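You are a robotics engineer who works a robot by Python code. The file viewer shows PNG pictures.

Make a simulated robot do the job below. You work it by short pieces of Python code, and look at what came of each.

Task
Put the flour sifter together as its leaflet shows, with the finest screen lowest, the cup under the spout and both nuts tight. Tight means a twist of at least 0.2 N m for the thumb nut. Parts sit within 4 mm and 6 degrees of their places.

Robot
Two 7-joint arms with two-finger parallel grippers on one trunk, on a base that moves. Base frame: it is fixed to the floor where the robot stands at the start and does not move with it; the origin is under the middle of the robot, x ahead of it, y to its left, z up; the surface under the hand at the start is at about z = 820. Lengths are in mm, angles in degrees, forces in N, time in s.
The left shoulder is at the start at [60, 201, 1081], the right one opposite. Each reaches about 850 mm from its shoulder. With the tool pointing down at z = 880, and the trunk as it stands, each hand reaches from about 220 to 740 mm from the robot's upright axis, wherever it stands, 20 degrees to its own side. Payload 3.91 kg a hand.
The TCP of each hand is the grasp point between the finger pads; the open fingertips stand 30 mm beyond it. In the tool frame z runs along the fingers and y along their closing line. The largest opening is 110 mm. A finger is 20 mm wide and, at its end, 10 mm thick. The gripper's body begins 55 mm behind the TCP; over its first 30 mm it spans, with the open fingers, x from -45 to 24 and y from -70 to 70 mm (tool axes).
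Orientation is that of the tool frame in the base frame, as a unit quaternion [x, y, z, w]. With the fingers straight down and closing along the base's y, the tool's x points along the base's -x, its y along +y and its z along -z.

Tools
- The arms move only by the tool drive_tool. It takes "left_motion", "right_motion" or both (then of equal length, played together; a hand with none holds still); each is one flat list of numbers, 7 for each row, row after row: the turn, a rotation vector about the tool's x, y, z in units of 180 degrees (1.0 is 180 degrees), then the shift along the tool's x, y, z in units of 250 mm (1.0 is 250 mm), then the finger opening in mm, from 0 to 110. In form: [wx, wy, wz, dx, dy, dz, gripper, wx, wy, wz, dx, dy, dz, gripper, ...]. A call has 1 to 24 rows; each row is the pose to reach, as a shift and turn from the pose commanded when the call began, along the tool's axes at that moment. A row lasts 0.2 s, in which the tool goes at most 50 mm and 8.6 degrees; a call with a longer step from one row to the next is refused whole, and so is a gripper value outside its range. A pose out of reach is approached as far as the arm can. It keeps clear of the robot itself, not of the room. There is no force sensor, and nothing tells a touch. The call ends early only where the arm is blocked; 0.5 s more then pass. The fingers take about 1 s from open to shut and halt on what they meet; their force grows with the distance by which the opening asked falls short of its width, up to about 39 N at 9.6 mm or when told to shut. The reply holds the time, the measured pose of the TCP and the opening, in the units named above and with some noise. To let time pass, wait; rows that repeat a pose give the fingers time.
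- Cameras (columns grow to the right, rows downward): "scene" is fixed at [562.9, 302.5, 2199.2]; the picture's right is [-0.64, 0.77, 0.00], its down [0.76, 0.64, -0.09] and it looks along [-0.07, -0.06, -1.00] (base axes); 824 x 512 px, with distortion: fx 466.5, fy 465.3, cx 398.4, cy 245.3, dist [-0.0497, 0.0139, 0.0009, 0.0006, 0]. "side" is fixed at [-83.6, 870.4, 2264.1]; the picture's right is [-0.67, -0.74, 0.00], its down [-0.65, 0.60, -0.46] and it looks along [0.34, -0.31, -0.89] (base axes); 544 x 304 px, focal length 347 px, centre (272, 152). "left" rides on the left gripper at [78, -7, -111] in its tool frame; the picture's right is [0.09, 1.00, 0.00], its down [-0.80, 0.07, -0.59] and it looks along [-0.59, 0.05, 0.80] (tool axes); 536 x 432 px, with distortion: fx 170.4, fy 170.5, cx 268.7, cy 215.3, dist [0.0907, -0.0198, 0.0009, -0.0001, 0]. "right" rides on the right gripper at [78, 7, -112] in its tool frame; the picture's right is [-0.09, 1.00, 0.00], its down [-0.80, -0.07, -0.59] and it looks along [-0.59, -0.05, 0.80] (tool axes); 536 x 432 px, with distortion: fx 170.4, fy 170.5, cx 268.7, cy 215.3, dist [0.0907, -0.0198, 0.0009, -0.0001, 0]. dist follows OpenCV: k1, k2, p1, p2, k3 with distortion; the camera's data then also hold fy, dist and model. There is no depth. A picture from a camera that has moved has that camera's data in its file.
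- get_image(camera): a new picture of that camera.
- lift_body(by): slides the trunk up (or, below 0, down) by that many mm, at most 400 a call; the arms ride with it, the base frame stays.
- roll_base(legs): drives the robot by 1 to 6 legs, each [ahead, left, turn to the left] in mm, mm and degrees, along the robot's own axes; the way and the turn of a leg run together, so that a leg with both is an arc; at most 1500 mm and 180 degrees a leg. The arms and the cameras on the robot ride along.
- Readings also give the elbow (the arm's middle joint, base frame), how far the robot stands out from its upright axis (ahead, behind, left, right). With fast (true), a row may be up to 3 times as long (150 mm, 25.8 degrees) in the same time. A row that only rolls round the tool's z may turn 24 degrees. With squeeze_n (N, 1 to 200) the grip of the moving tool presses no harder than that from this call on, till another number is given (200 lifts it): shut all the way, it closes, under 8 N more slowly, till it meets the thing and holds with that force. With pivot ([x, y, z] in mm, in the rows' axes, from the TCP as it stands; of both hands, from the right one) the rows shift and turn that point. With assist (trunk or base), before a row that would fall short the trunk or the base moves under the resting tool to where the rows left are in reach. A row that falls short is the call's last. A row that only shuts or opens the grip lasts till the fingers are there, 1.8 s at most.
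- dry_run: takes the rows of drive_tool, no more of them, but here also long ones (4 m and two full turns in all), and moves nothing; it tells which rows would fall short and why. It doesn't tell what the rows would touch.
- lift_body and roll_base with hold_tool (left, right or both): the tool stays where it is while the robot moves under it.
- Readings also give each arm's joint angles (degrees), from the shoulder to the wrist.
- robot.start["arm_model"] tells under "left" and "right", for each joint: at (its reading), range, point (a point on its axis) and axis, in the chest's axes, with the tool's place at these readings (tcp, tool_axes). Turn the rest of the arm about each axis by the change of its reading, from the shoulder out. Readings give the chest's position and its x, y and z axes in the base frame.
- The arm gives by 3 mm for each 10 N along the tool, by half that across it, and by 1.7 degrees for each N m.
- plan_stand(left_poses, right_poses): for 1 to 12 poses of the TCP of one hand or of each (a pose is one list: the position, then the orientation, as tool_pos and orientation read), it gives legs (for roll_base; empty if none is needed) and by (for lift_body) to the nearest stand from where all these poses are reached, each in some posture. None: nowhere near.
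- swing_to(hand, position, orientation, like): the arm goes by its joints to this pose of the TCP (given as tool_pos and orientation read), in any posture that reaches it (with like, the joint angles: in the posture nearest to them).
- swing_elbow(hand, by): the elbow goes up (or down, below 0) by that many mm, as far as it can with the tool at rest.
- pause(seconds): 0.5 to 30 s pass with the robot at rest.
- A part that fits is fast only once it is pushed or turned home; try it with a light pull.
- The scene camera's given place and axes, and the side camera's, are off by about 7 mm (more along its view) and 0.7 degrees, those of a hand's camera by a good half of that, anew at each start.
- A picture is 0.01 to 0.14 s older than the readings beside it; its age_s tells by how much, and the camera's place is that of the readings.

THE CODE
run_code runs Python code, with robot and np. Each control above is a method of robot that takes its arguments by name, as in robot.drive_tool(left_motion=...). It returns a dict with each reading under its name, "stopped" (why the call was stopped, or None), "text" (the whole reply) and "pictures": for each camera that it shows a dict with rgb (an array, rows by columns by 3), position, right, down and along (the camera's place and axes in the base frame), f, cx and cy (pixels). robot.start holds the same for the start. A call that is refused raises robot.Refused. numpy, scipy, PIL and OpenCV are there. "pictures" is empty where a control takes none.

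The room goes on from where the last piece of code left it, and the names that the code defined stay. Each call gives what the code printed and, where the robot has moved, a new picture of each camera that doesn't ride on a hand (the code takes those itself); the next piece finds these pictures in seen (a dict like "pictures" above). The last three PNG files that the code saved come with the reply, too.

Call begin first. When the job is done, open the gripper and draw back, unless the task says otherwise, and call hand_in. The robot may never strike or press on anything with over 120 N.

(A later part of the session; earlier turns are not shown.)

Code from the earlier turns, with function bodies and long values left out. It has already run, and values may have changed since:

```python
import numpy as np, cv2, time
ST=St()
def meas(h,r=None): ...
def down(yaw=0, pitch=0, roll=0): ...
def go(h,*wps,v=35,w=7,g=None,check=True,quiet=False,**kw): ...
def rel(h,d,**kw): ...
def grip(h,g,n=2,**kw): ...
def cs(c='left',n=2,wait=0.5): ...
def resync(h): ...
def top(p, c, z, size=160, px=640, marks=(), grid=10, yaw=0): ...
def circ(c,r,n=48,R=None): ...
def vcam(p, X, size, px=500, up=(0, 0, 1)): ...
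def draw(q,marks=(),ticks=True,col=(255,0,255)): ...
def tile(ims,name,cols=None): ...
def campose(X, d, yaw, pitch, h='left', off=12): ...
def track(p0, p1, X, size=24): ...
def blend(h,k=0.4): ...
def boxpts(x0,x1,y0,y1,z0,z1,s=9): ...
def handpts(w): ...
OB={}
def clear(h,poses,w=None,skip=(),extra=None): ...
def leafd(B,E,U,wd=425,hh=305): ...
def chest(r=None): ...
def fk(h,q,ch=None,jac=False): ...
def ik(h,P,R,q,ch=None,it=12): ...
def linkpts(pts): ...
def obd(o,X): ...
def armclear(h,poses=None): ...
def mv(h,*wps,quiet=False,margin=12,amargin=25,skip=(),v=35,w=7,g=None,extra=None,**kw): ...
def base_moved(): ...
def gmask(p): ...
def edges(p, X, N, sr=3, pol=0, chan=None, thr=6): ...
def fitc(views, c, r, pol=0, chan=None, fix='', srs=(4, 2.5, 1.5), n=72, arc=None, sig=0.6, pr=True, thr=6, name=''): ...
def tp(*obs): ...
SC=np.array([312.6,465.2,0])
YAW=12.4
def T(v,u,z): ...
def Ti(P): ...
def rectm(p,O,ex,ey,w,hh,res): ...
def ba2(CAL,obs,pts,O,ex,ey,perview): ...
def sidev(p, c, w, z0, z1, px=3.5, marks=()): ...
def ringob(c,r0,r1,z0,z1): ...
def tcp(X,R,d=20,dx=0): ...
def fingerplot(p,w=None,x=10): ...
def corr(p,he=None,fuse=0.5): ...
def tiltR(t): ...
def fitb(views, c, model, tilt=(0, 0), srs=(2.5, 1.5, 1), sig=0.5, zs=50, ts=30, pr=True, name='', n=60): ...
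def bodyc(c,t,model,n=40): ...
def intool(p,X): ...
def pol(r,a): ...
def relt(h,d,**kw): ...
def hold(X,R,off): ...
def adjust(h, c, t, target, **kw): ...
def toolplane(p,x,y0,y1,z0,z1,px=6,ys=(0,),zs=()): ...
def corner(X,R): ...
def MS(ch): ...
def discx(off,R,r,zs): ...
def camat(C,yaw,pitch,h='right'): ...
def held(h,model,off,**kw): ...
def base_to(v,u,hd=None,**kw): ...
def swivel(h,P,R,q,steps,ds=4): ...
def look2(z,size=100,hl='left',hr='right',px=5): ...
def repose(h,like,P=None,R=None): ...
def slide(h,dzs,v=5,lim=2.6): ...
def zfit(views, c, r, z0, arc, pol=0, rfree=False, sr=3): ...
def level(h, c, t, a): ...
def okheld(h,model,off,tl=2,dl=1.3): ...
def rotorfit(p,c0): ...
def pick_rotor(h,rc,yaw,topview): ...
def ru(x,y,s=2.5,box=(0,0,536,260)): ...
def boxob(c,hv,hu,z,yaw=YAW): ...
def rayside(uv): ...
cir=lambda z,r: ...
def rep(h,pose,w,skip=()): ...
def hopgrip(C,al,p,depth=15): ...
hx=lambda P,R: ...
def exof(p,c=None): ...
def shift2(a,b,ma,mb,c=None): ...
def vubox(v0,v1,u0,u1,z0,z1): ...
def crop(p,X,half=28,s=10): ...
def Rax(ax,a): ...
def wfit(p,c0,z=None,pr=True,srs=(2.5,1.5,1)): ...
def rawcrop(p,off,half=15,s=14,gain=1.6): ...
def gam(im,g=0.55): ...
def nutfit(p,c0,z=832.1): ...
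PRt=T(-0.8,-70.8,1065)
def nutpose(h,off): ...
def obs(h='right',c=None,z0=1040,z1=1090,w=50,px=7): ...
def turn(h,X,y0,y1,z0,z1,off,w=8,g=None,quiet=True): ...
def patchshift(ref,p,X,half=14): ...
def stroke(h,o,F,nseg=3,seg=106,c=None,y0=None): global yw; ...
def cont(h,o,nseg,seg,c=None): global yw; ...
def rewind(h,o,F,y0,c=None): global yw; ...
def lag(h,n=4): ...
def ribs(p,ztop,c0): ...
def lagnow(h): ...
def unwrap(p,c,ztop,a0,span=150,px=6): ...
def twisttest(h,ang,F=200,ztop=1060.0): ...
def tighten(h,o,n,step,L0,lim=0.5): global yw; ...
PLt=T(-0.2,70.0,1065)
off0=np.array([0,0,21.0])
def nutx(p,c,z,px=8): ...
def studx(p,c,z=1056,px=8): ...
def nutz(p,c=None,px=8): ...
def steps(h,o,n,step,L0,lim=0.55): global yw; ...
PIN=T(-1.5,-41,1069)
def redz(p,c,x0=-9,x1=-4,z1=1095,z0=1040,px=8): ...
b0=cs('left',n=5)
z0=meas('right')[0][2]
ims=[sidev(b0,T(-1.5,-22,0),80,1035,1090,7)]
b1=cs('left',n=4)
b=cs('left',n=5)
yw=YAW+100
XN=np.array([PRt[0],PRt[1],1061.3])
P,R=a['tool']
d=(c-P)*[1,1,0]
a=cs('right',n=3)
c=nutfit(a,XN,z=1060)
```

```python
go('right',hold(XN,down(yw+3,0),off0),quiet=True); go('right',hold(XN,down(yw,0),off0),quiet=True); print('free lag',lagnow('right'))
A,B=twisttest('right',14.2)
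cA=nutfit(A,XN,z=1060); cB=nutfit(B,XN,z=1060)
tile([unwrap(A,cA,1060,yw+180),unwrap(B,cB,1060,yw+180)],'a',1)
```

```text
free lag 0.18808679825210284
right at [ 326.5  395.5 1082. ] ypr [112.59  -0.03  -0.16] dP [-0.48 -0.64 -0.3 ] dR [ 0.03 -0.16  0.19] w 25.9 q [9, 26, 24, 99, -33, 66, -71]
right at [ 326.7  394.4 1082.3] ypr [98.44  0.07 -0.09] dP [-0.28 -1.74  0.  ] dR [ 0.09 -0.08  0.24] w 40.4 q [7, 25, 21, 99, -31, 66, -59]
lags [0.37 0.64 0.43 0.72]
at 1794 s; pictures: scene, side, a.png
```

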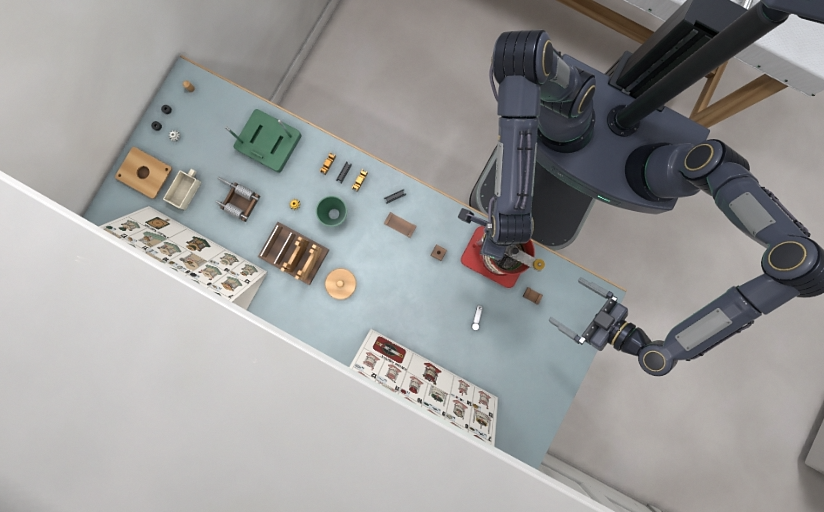

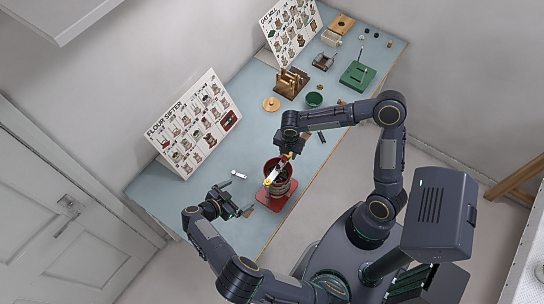

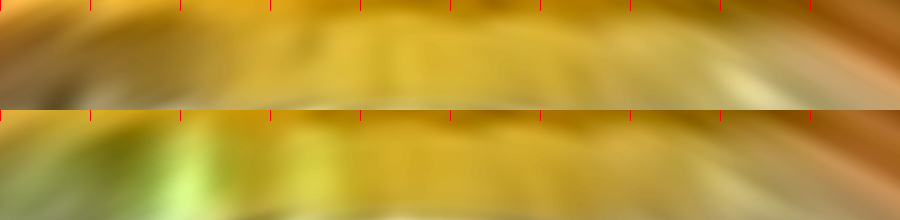

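```python
def longstroke(h,y0,y1,step=10):
    global yw
    turn(h,XN,yw,y0+step,XN[2],XN[2],off0); yw=y0+step
    go(h,hold(XN,down(y0,0),off0),w=5.1,quiet=True); yw=y0; f0=lagnow(h)
    grip(h,0,n=1,squeeze_n=200); L=[]
    while yw-step>=y1-1e-6:
        go(h,hold(XN,down(yw-step,0),off0),w=5.1,quiet=True); yw-=step; L.append(lagnow(h))
    grip(h,40,n=1); f1=lag(h,2)
    print('free',round(f0,2),round(f1,2),'torque',np.round((np.array(L)-(f0+f1)/2)/1.7,2))
longstroke('right',YAW+115,YAW+65)
turn('right',XN,yw,YAW+103,XN[2],XN[2],off0); yw=YAW+100; go('right',hold(XN,down(yw,0),off0),quiet=True)
A,B=twisttest('right',7.2)
cA=nutfit(A,XN,z=1060); cB=nutfit(B,XN,z=1060)
tile([unwrap(A,cA,1060,yw+180),unwrap(B,cB,1060,yw+180)],'a',1)
```

```text
right at [ 326.9  395.5 1081.9] ypr [137.8  -0.    0. ] dP [-0.08 -0.64 -0.4 ] dR [0.  0.  0.4] w 40.4 q [12, 26, 28, 99, -34, 67, -95]
right at [ 327.3  396.5 1083.5] ypr [127.54   0.15  -0.31] dP [0.32 0.36 1.2 ] dR [ 0.31 -0.15  0.14] w 25.5 q [10, 26, 26, 99, -34, 66, -86]
right at [ 327.   396.3 1081.1] ypr [77.66  0.18 -0.14] dP [ 0.02  0.16 -1.2 ] dR [ 0.14 -0.18  0.26] w 39.8 q [3, 25, 16, 99, -30, 64, -39]
free 0.14 0.26 torque [0.57 0.13 0.44 0.36 0.13]
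right at [ 327.1  396.6 1081.8] ypr [115.58   0.32  -0.07] dP [ 0.12  0.46 -0.5 ] dR [0.32 0.07 0.18] w 39.8 q [9, 26, 25, 99, -33, 66, -74]
right at [ 326.4  396.2 1083.3] ypr [112.68   0.16  -0.03] dP [-0.58  0.06  1.  ] dR [0.16 0.03 0.28] w 25.7 q [9, 26, 24, 99, -32, 66, -72]
right at [ 326.5  396.6 1082.3] ypr [105.37   0.16  -0.02] dP [-0.48  0.46  0.  ] dR [0.16 0.02 0.17] w 39.7 q [8, 26, 23, 99, -32, 66, -65]
lags [0.58 0.17]
at 1809 s; pictures: scene, side, a.png
```

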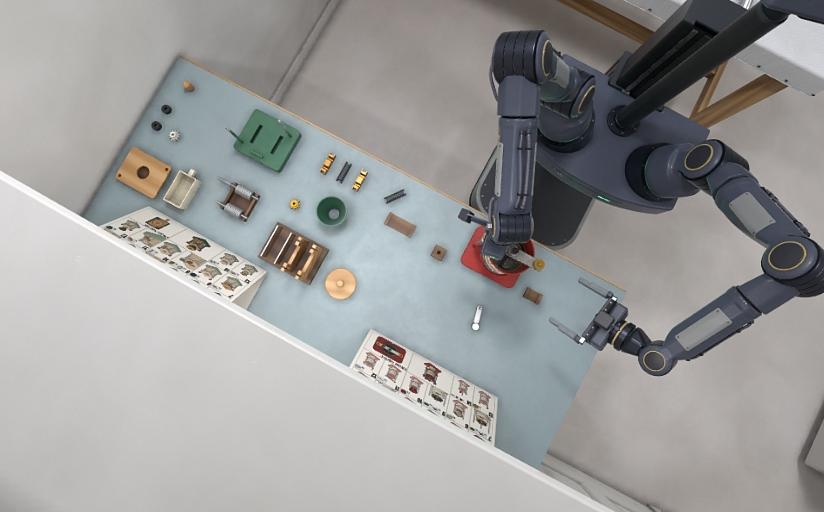

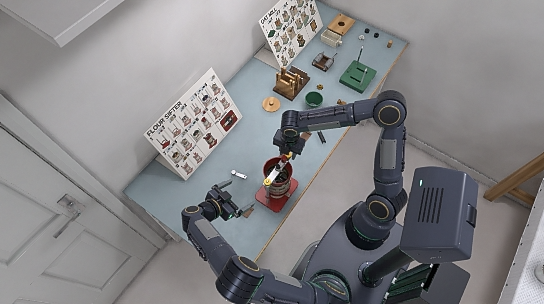

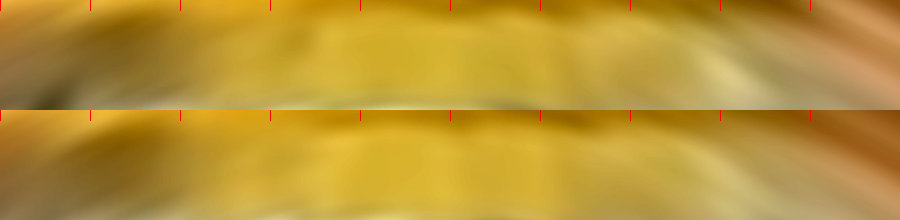

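```python
rel('right',[0,0,60],v=12)
mv('left',camat(T(40,430,1100),YAW-95,55,'left'))
yw=YAW+60; XN=np.array([PLt[0],PLt[1],1061.0])
mv('right',hold(XN+[0,0,62],down(yw,0),off0),g=40,margin=5)
mv('right',hold(XN+[0,0,20],down(yw,0),off0),margin=3,v=8,skip=('postL','nutL'))
a=cs('right',n=3); c=nutfit(a,XN,z=1060); P,R=a['tool']; d=(c-P)*[1,1,0]; print(Ti(c),d)
XN[:2]=(ST.cmd['right'][0]+d*0.8)[:2]
go('right',hold(XN+[0,0,10],down(yw,0),off0),hold(XN,down(yw,0),off0),v=4)
a=cs('right',n=3); c=nutfit(a,XN,z=1060); print(intool(a,c))
longstroke('right',YAW+70,YAW-20)
turn('right',XN,yw,YAW+45,XN[2],XN[2],off0); yw=YAW+42; go('right',hold(XN,down(yw,0),off0),quiet=True)
A,B=twisttest('right',7.2)
cA=nutfit(A,XN,z=1060); cB=nutfit(B,XN,z=1060)
tile([unwrap(A,cA,1060,yw+180),unwrap(B,cB,1060,yw+180)],'a',1)
```

```text
right at [ 326.6  396.4 1142.2] ypr [112.75  -0.1   -0.48] dP [-0.38  0.26 -0.1 ] dR [ 0.09 -0.48  0.35] w 39.7 q [7, 21, 26, 93, -29, 75, -74]
left at [ 285.4  761.  1100.5] ypr [-83.01  55.13   0.1 ] dP [1.65 0.87 0.27] dR [-0.12 -0.07 -0.33] w 110.1 q [15, 33, 2, 86, 33, 76, -120]
right at [ 297.1  534.2 1144.1] ypr [72.75 -0.04 -0.25] dP [-0.27  0.68  0.1 ] dR [-0.12 -0.23  0.35] w 39.7 q [-15, 32, 21, 87, -28, 77, -17]
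right at [ 296.5  533.7 1102.5] ypr [72.27 -0.07 -0.09] dP [-0.87  0.18  0.5 ] dR [-0.09 -0.07 -0.13] w 39.7 q [-14, 34, 19, 91, -30, 70, -16]
[  -1.5    69.06 1060.  ] [ 0.29 -0.68 -0.  ]
right at [ 298.7  532.9 1081.6] ypr [72.34 -0.25  0.04] dP [ 1.45 -0.15 -0.4 ] dR [-0.23  0.12 -0.06] w 39.7 q [-14, 36, 18, 92, -31, 67, -15]
[ 0.78  0.51 22.31]
right at [ 298.9  532.9 1081.7] ypr [92.76  0.15 -0.33] dP [ 1.65 -0.15 -0.3 ] dR [ 0.17 -0.32  0.35] w 39.7 q [-10, 36, 24, 93, -34, 68, -33]
right at [ 298.5  534.1 1082.1] ypr [82.3  -0.09  0.08] dP [1.25 1.05 0.1 ] dR [-0.08  0.09 -0.1 ] w 25.6 q [-11, 36, 22, 93, -33, 68, -24]
right at [ 297.1  533.1 1081. ] ypr [-7.34 -0.02  0.34] dP [-0.15  0.05 -1.  ] dR [ 0.34 -0.02  0.26] w 39.6 q [-25, 34, 2, 93, -21, 63, 57]
free -0.1 0.26 torque [0.07 0.51 0.35 0.14 0.58 0.22 0.29 0.43 0.44]
right at [ 297.2  532.8 1081. ] ypr [57.74  0.11  0.2 ] dP [-0.05 -0.25 -1.  ] dR [0.2  0.11 0.34] w 39.6 q [-14, 35, 17, 93, -30, 66, -1]
right at [ 296.   533.1 1082.1] ypr [54.67  0.    0.26] dP [-1.25  0.05  0.1 ] dR [0.15 0.21 0.27] w 25.7 q [-15, 35, 16, 93, -29, 66, 1]
right at [ 295.7  532.9 1082.5] ypr [47.28  0.05  0.1 ] dP [-1.55 -0.15  0.5 ] dR [0.11 0.05 0.09] w 39.6 q [-16, 35, 15, 93, -28, 66, 8]
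lags [0.64 0.45]
at 1838 s; pictures: scene, side, a.png
```

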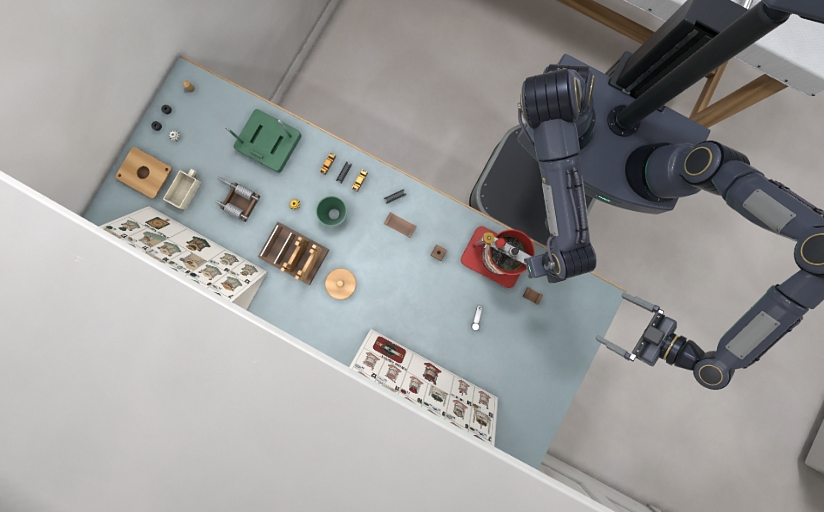

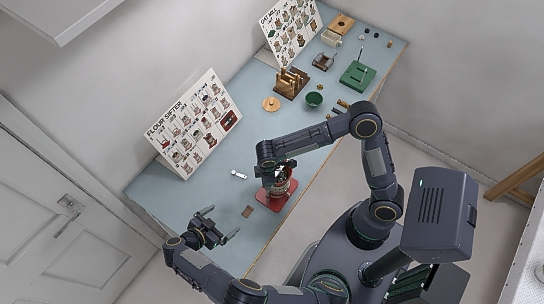

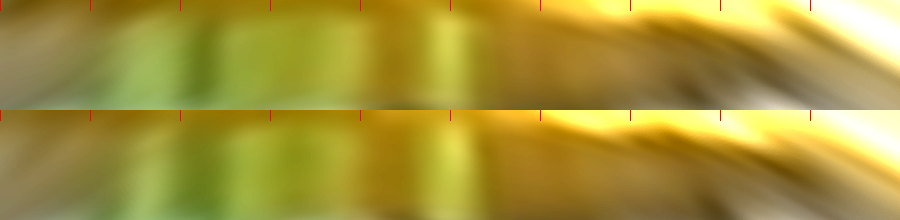

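```python
rel('right',[0,0,70],v=15)
mv('right',(T(-20,10,1190),down(YAW,-5)),g=110)
a=cs('right',n=4)
mv('right',(T(-110,-170,1150),down(YAW+35,35)))
mv('right',camat(T(-230,-230,1040),YAW+45,45,'right'))
a2=cs('right',n=4)
mv('left',camat(T(110,360,1000),YAW-107,52,'left'))
b=cs('left',n=4)
tile([sidev(a2,SC,230,800,1100,2.4),sidev(b,SC,230,800,1100,2.4)],'a'); tile([top(a,SC,1046,200,700,yaw=YAW)],'b')
```

```text
right at [ 297.7  533.4 1151.6] ypr [54.77  0.05  0.1 ] dP [ 0.45  0.35 -0.4 ] dR [0.1  0.05 0.37] w 39.6 q [-17, 31, 18, 86, -26, 77, -1]
right at [ 291.6  469.4 1189.1] ypr [12.53 -4.62 -0.07] dP [ 0.68 -1.27 -0.9 ] dR [ 0.01 -0.38  0.13] w 109.8 q [-18, 23, 9, 86, -19, 85, 31]
right at [ 243.2  274.9 1148.1] ypr [47.38 35.09 -0.01] dP [ 1.53 -0.64 -1.9 ] dR [ 0.06 -0.06 -0.03] w 109.8 q [-2, -16, -20, 124, 7, 45, -64]
right at [ 215.2  300.9 1014.9] ypr [57.13 45.04  0.4 ] dP [-0.44  0.31 -1.06] dR [0.19 0.21 0.01] w 109.8 q [-8, 11, -52, 139, 67, 43, -149]
left at [338.2 705.  993.8] ypr [-94.47  51.97  -0.07] dP [-0.64  0.19  0.67] dR [0.03 0.04 0.07] w 110.1 q [8, 54, 2, 74, 28, 73, -124]
at 1851 s; pictures: scene, side, a.png, b.png
```

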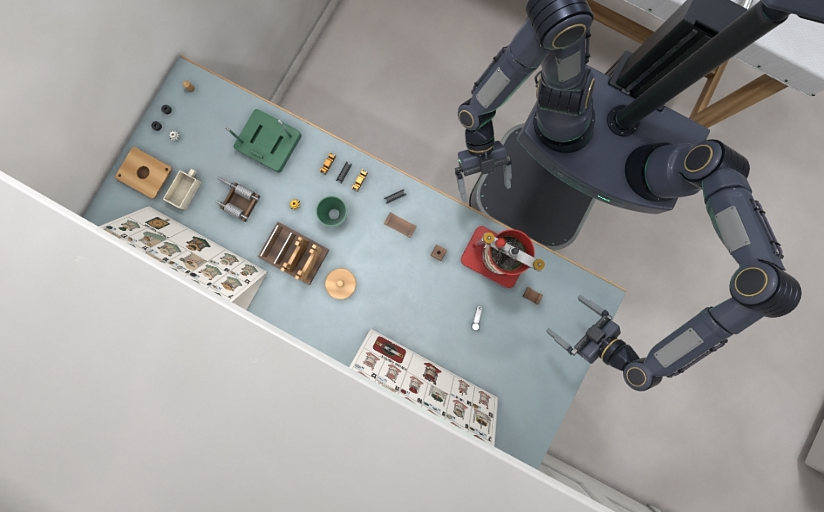

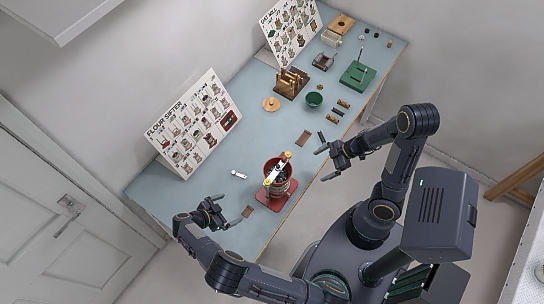

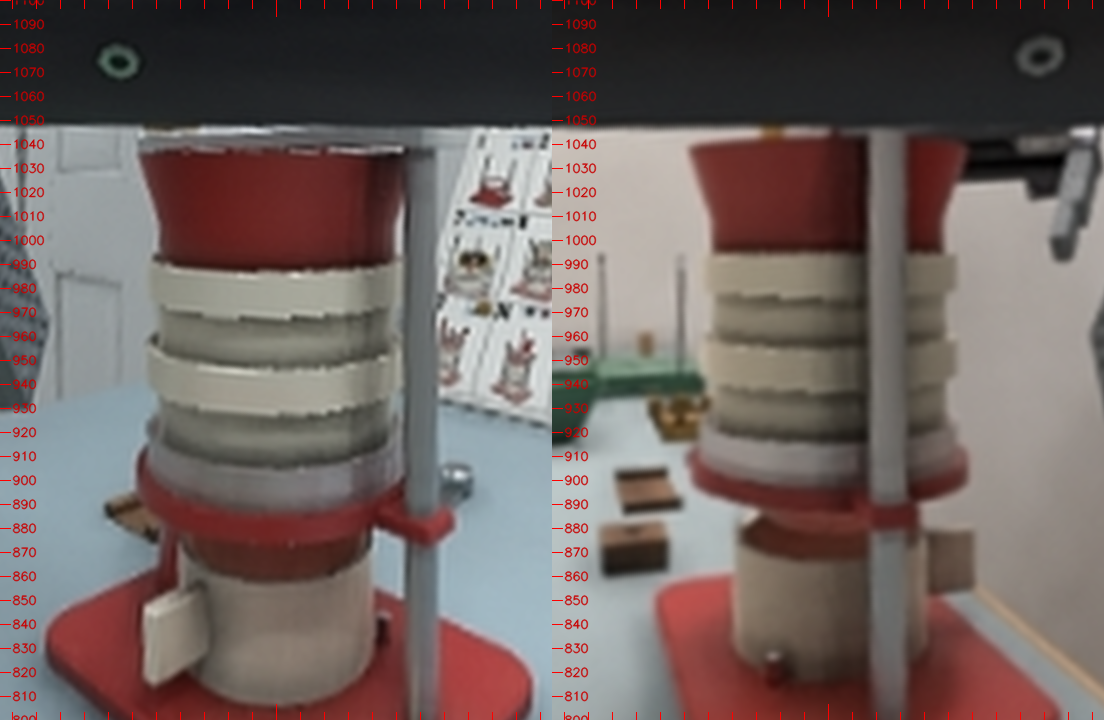

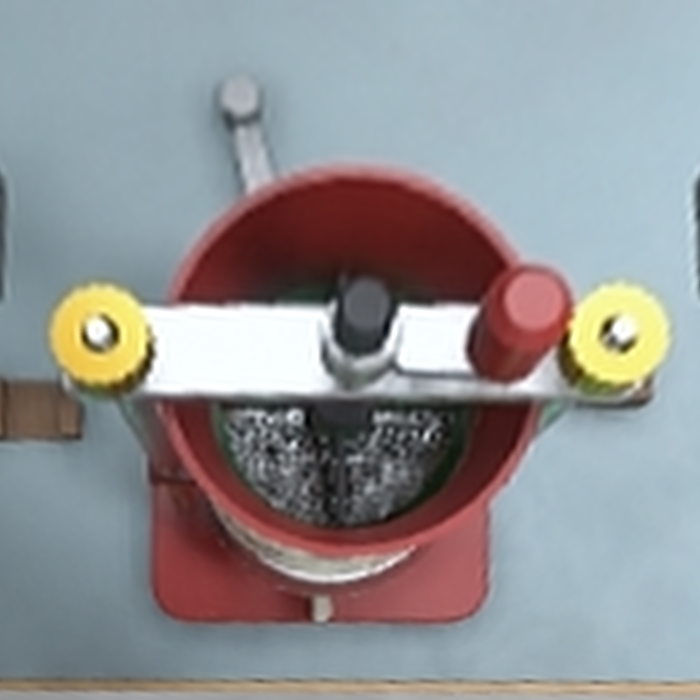

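```python
mv('right',(T(-110,-190,1150),down(YAW+35,35)),(T(-90,-200,1220),down(YAW+10,25)))
mv('left',(T(20,340,1120),down(YAW-70,45)),(T(-70,380,1220),down(YAW-10,25)))
base_to(-600,118)
s0=robot.start['pictures']['scene']['rgb']; s1=robot.get_image(camera='scene')['pictures']['scene']['rgb']
f=lambda s:cv2.resize(s[40:480,70:640],None,fx=1.5,fy=1.5,interpolation=cv2.INTER_CUBIC)
tile([f(s0),f(s1)],'a')
```

```text
right at [ 267.9  251.4 1219.8] ypr [22.38 25.29 -0.18] dP [ 0.25  0.86 -0.2 ] dR [-0.04 -0.33 -0.09] w 109.8 q [3, -15, -4, 110, -14, 59, -17]
left at [ 163.2  819.6 1218.7] ypr [ 2.48 24.96 -0.08] dP [ 0.57 -1.7  -1.3 ] dR [-0.07  0.04  0.05] w 110.1 q [4, -12, 8, 111, -17, 57, -3]
legs [[-145.2, -1.3, 0.0]] None
base v,u [-603.35  121.19] hd 11.9
left P [  22.8  789.4 1218.5] ypr [ 2.48 25.07 -0.08] w 110.1 q [3.6, -11.8, 7.6, 111.3, -17.1, 57.2, -3.3]
right P [ 126.7  219.5 1219.3] ypr [22.38 25.29 -0.18] w 109.8 q [2.6, -15.1, -3.9, 110.0, -14.1, 58.9, -16.9]
elbows [-608.91  432.14 1448.3 ] [-631.6  -187.96 1444.2 ]
at 1862 s; pictures: scene, side, a.png
```

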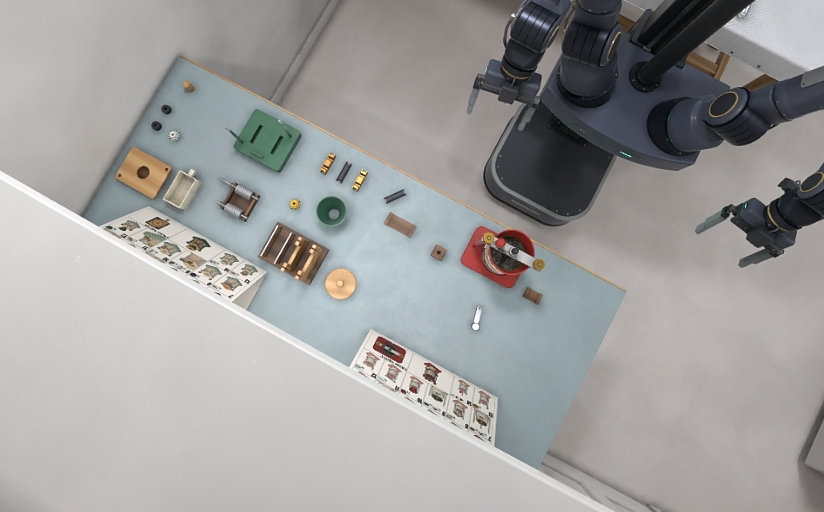

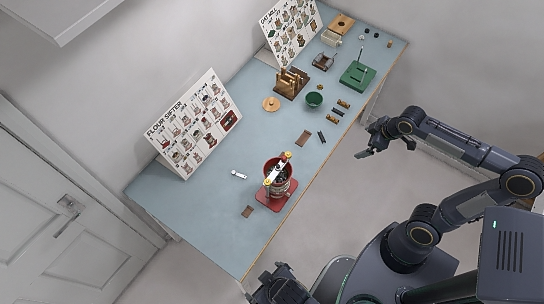

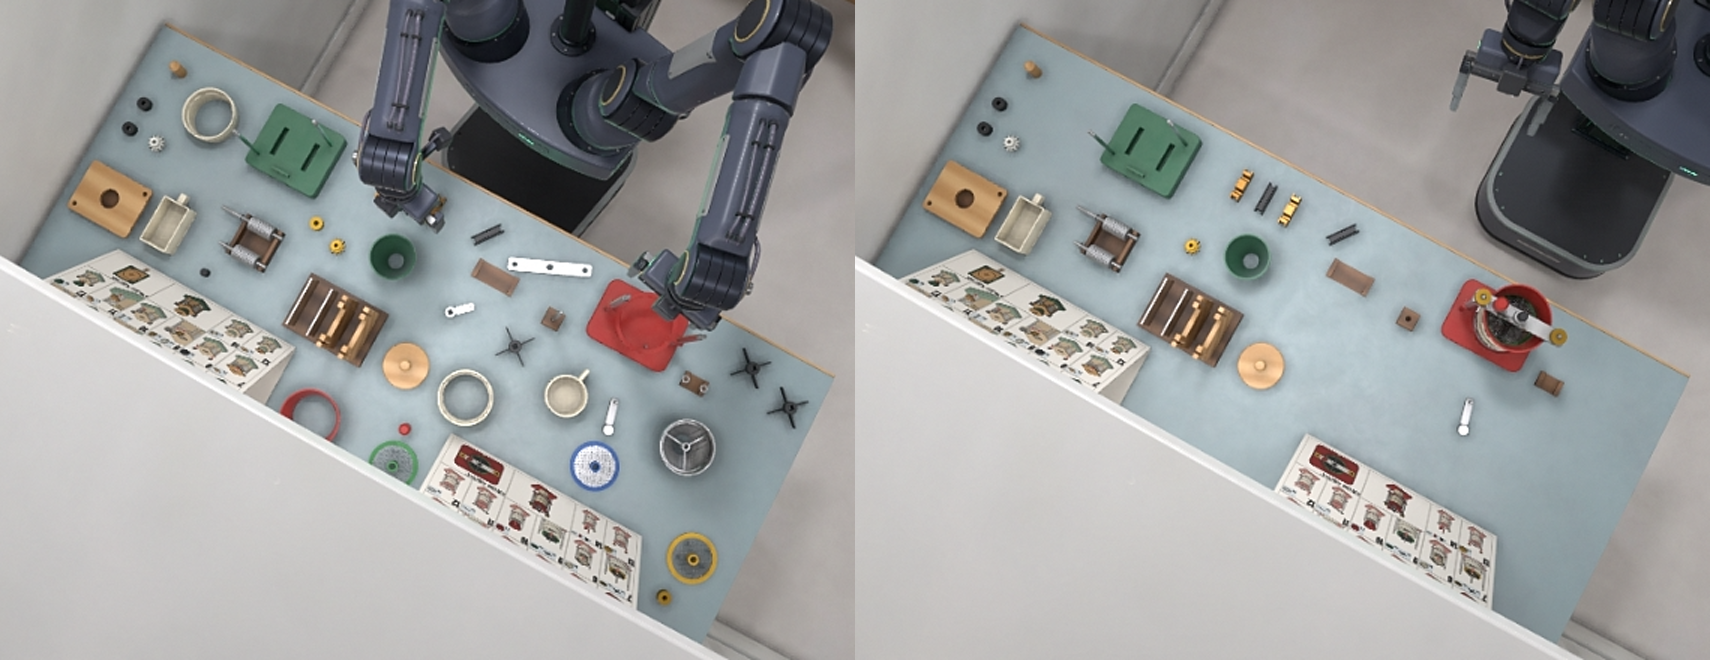

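Request:
hand_in()

```text
Handed in.
```

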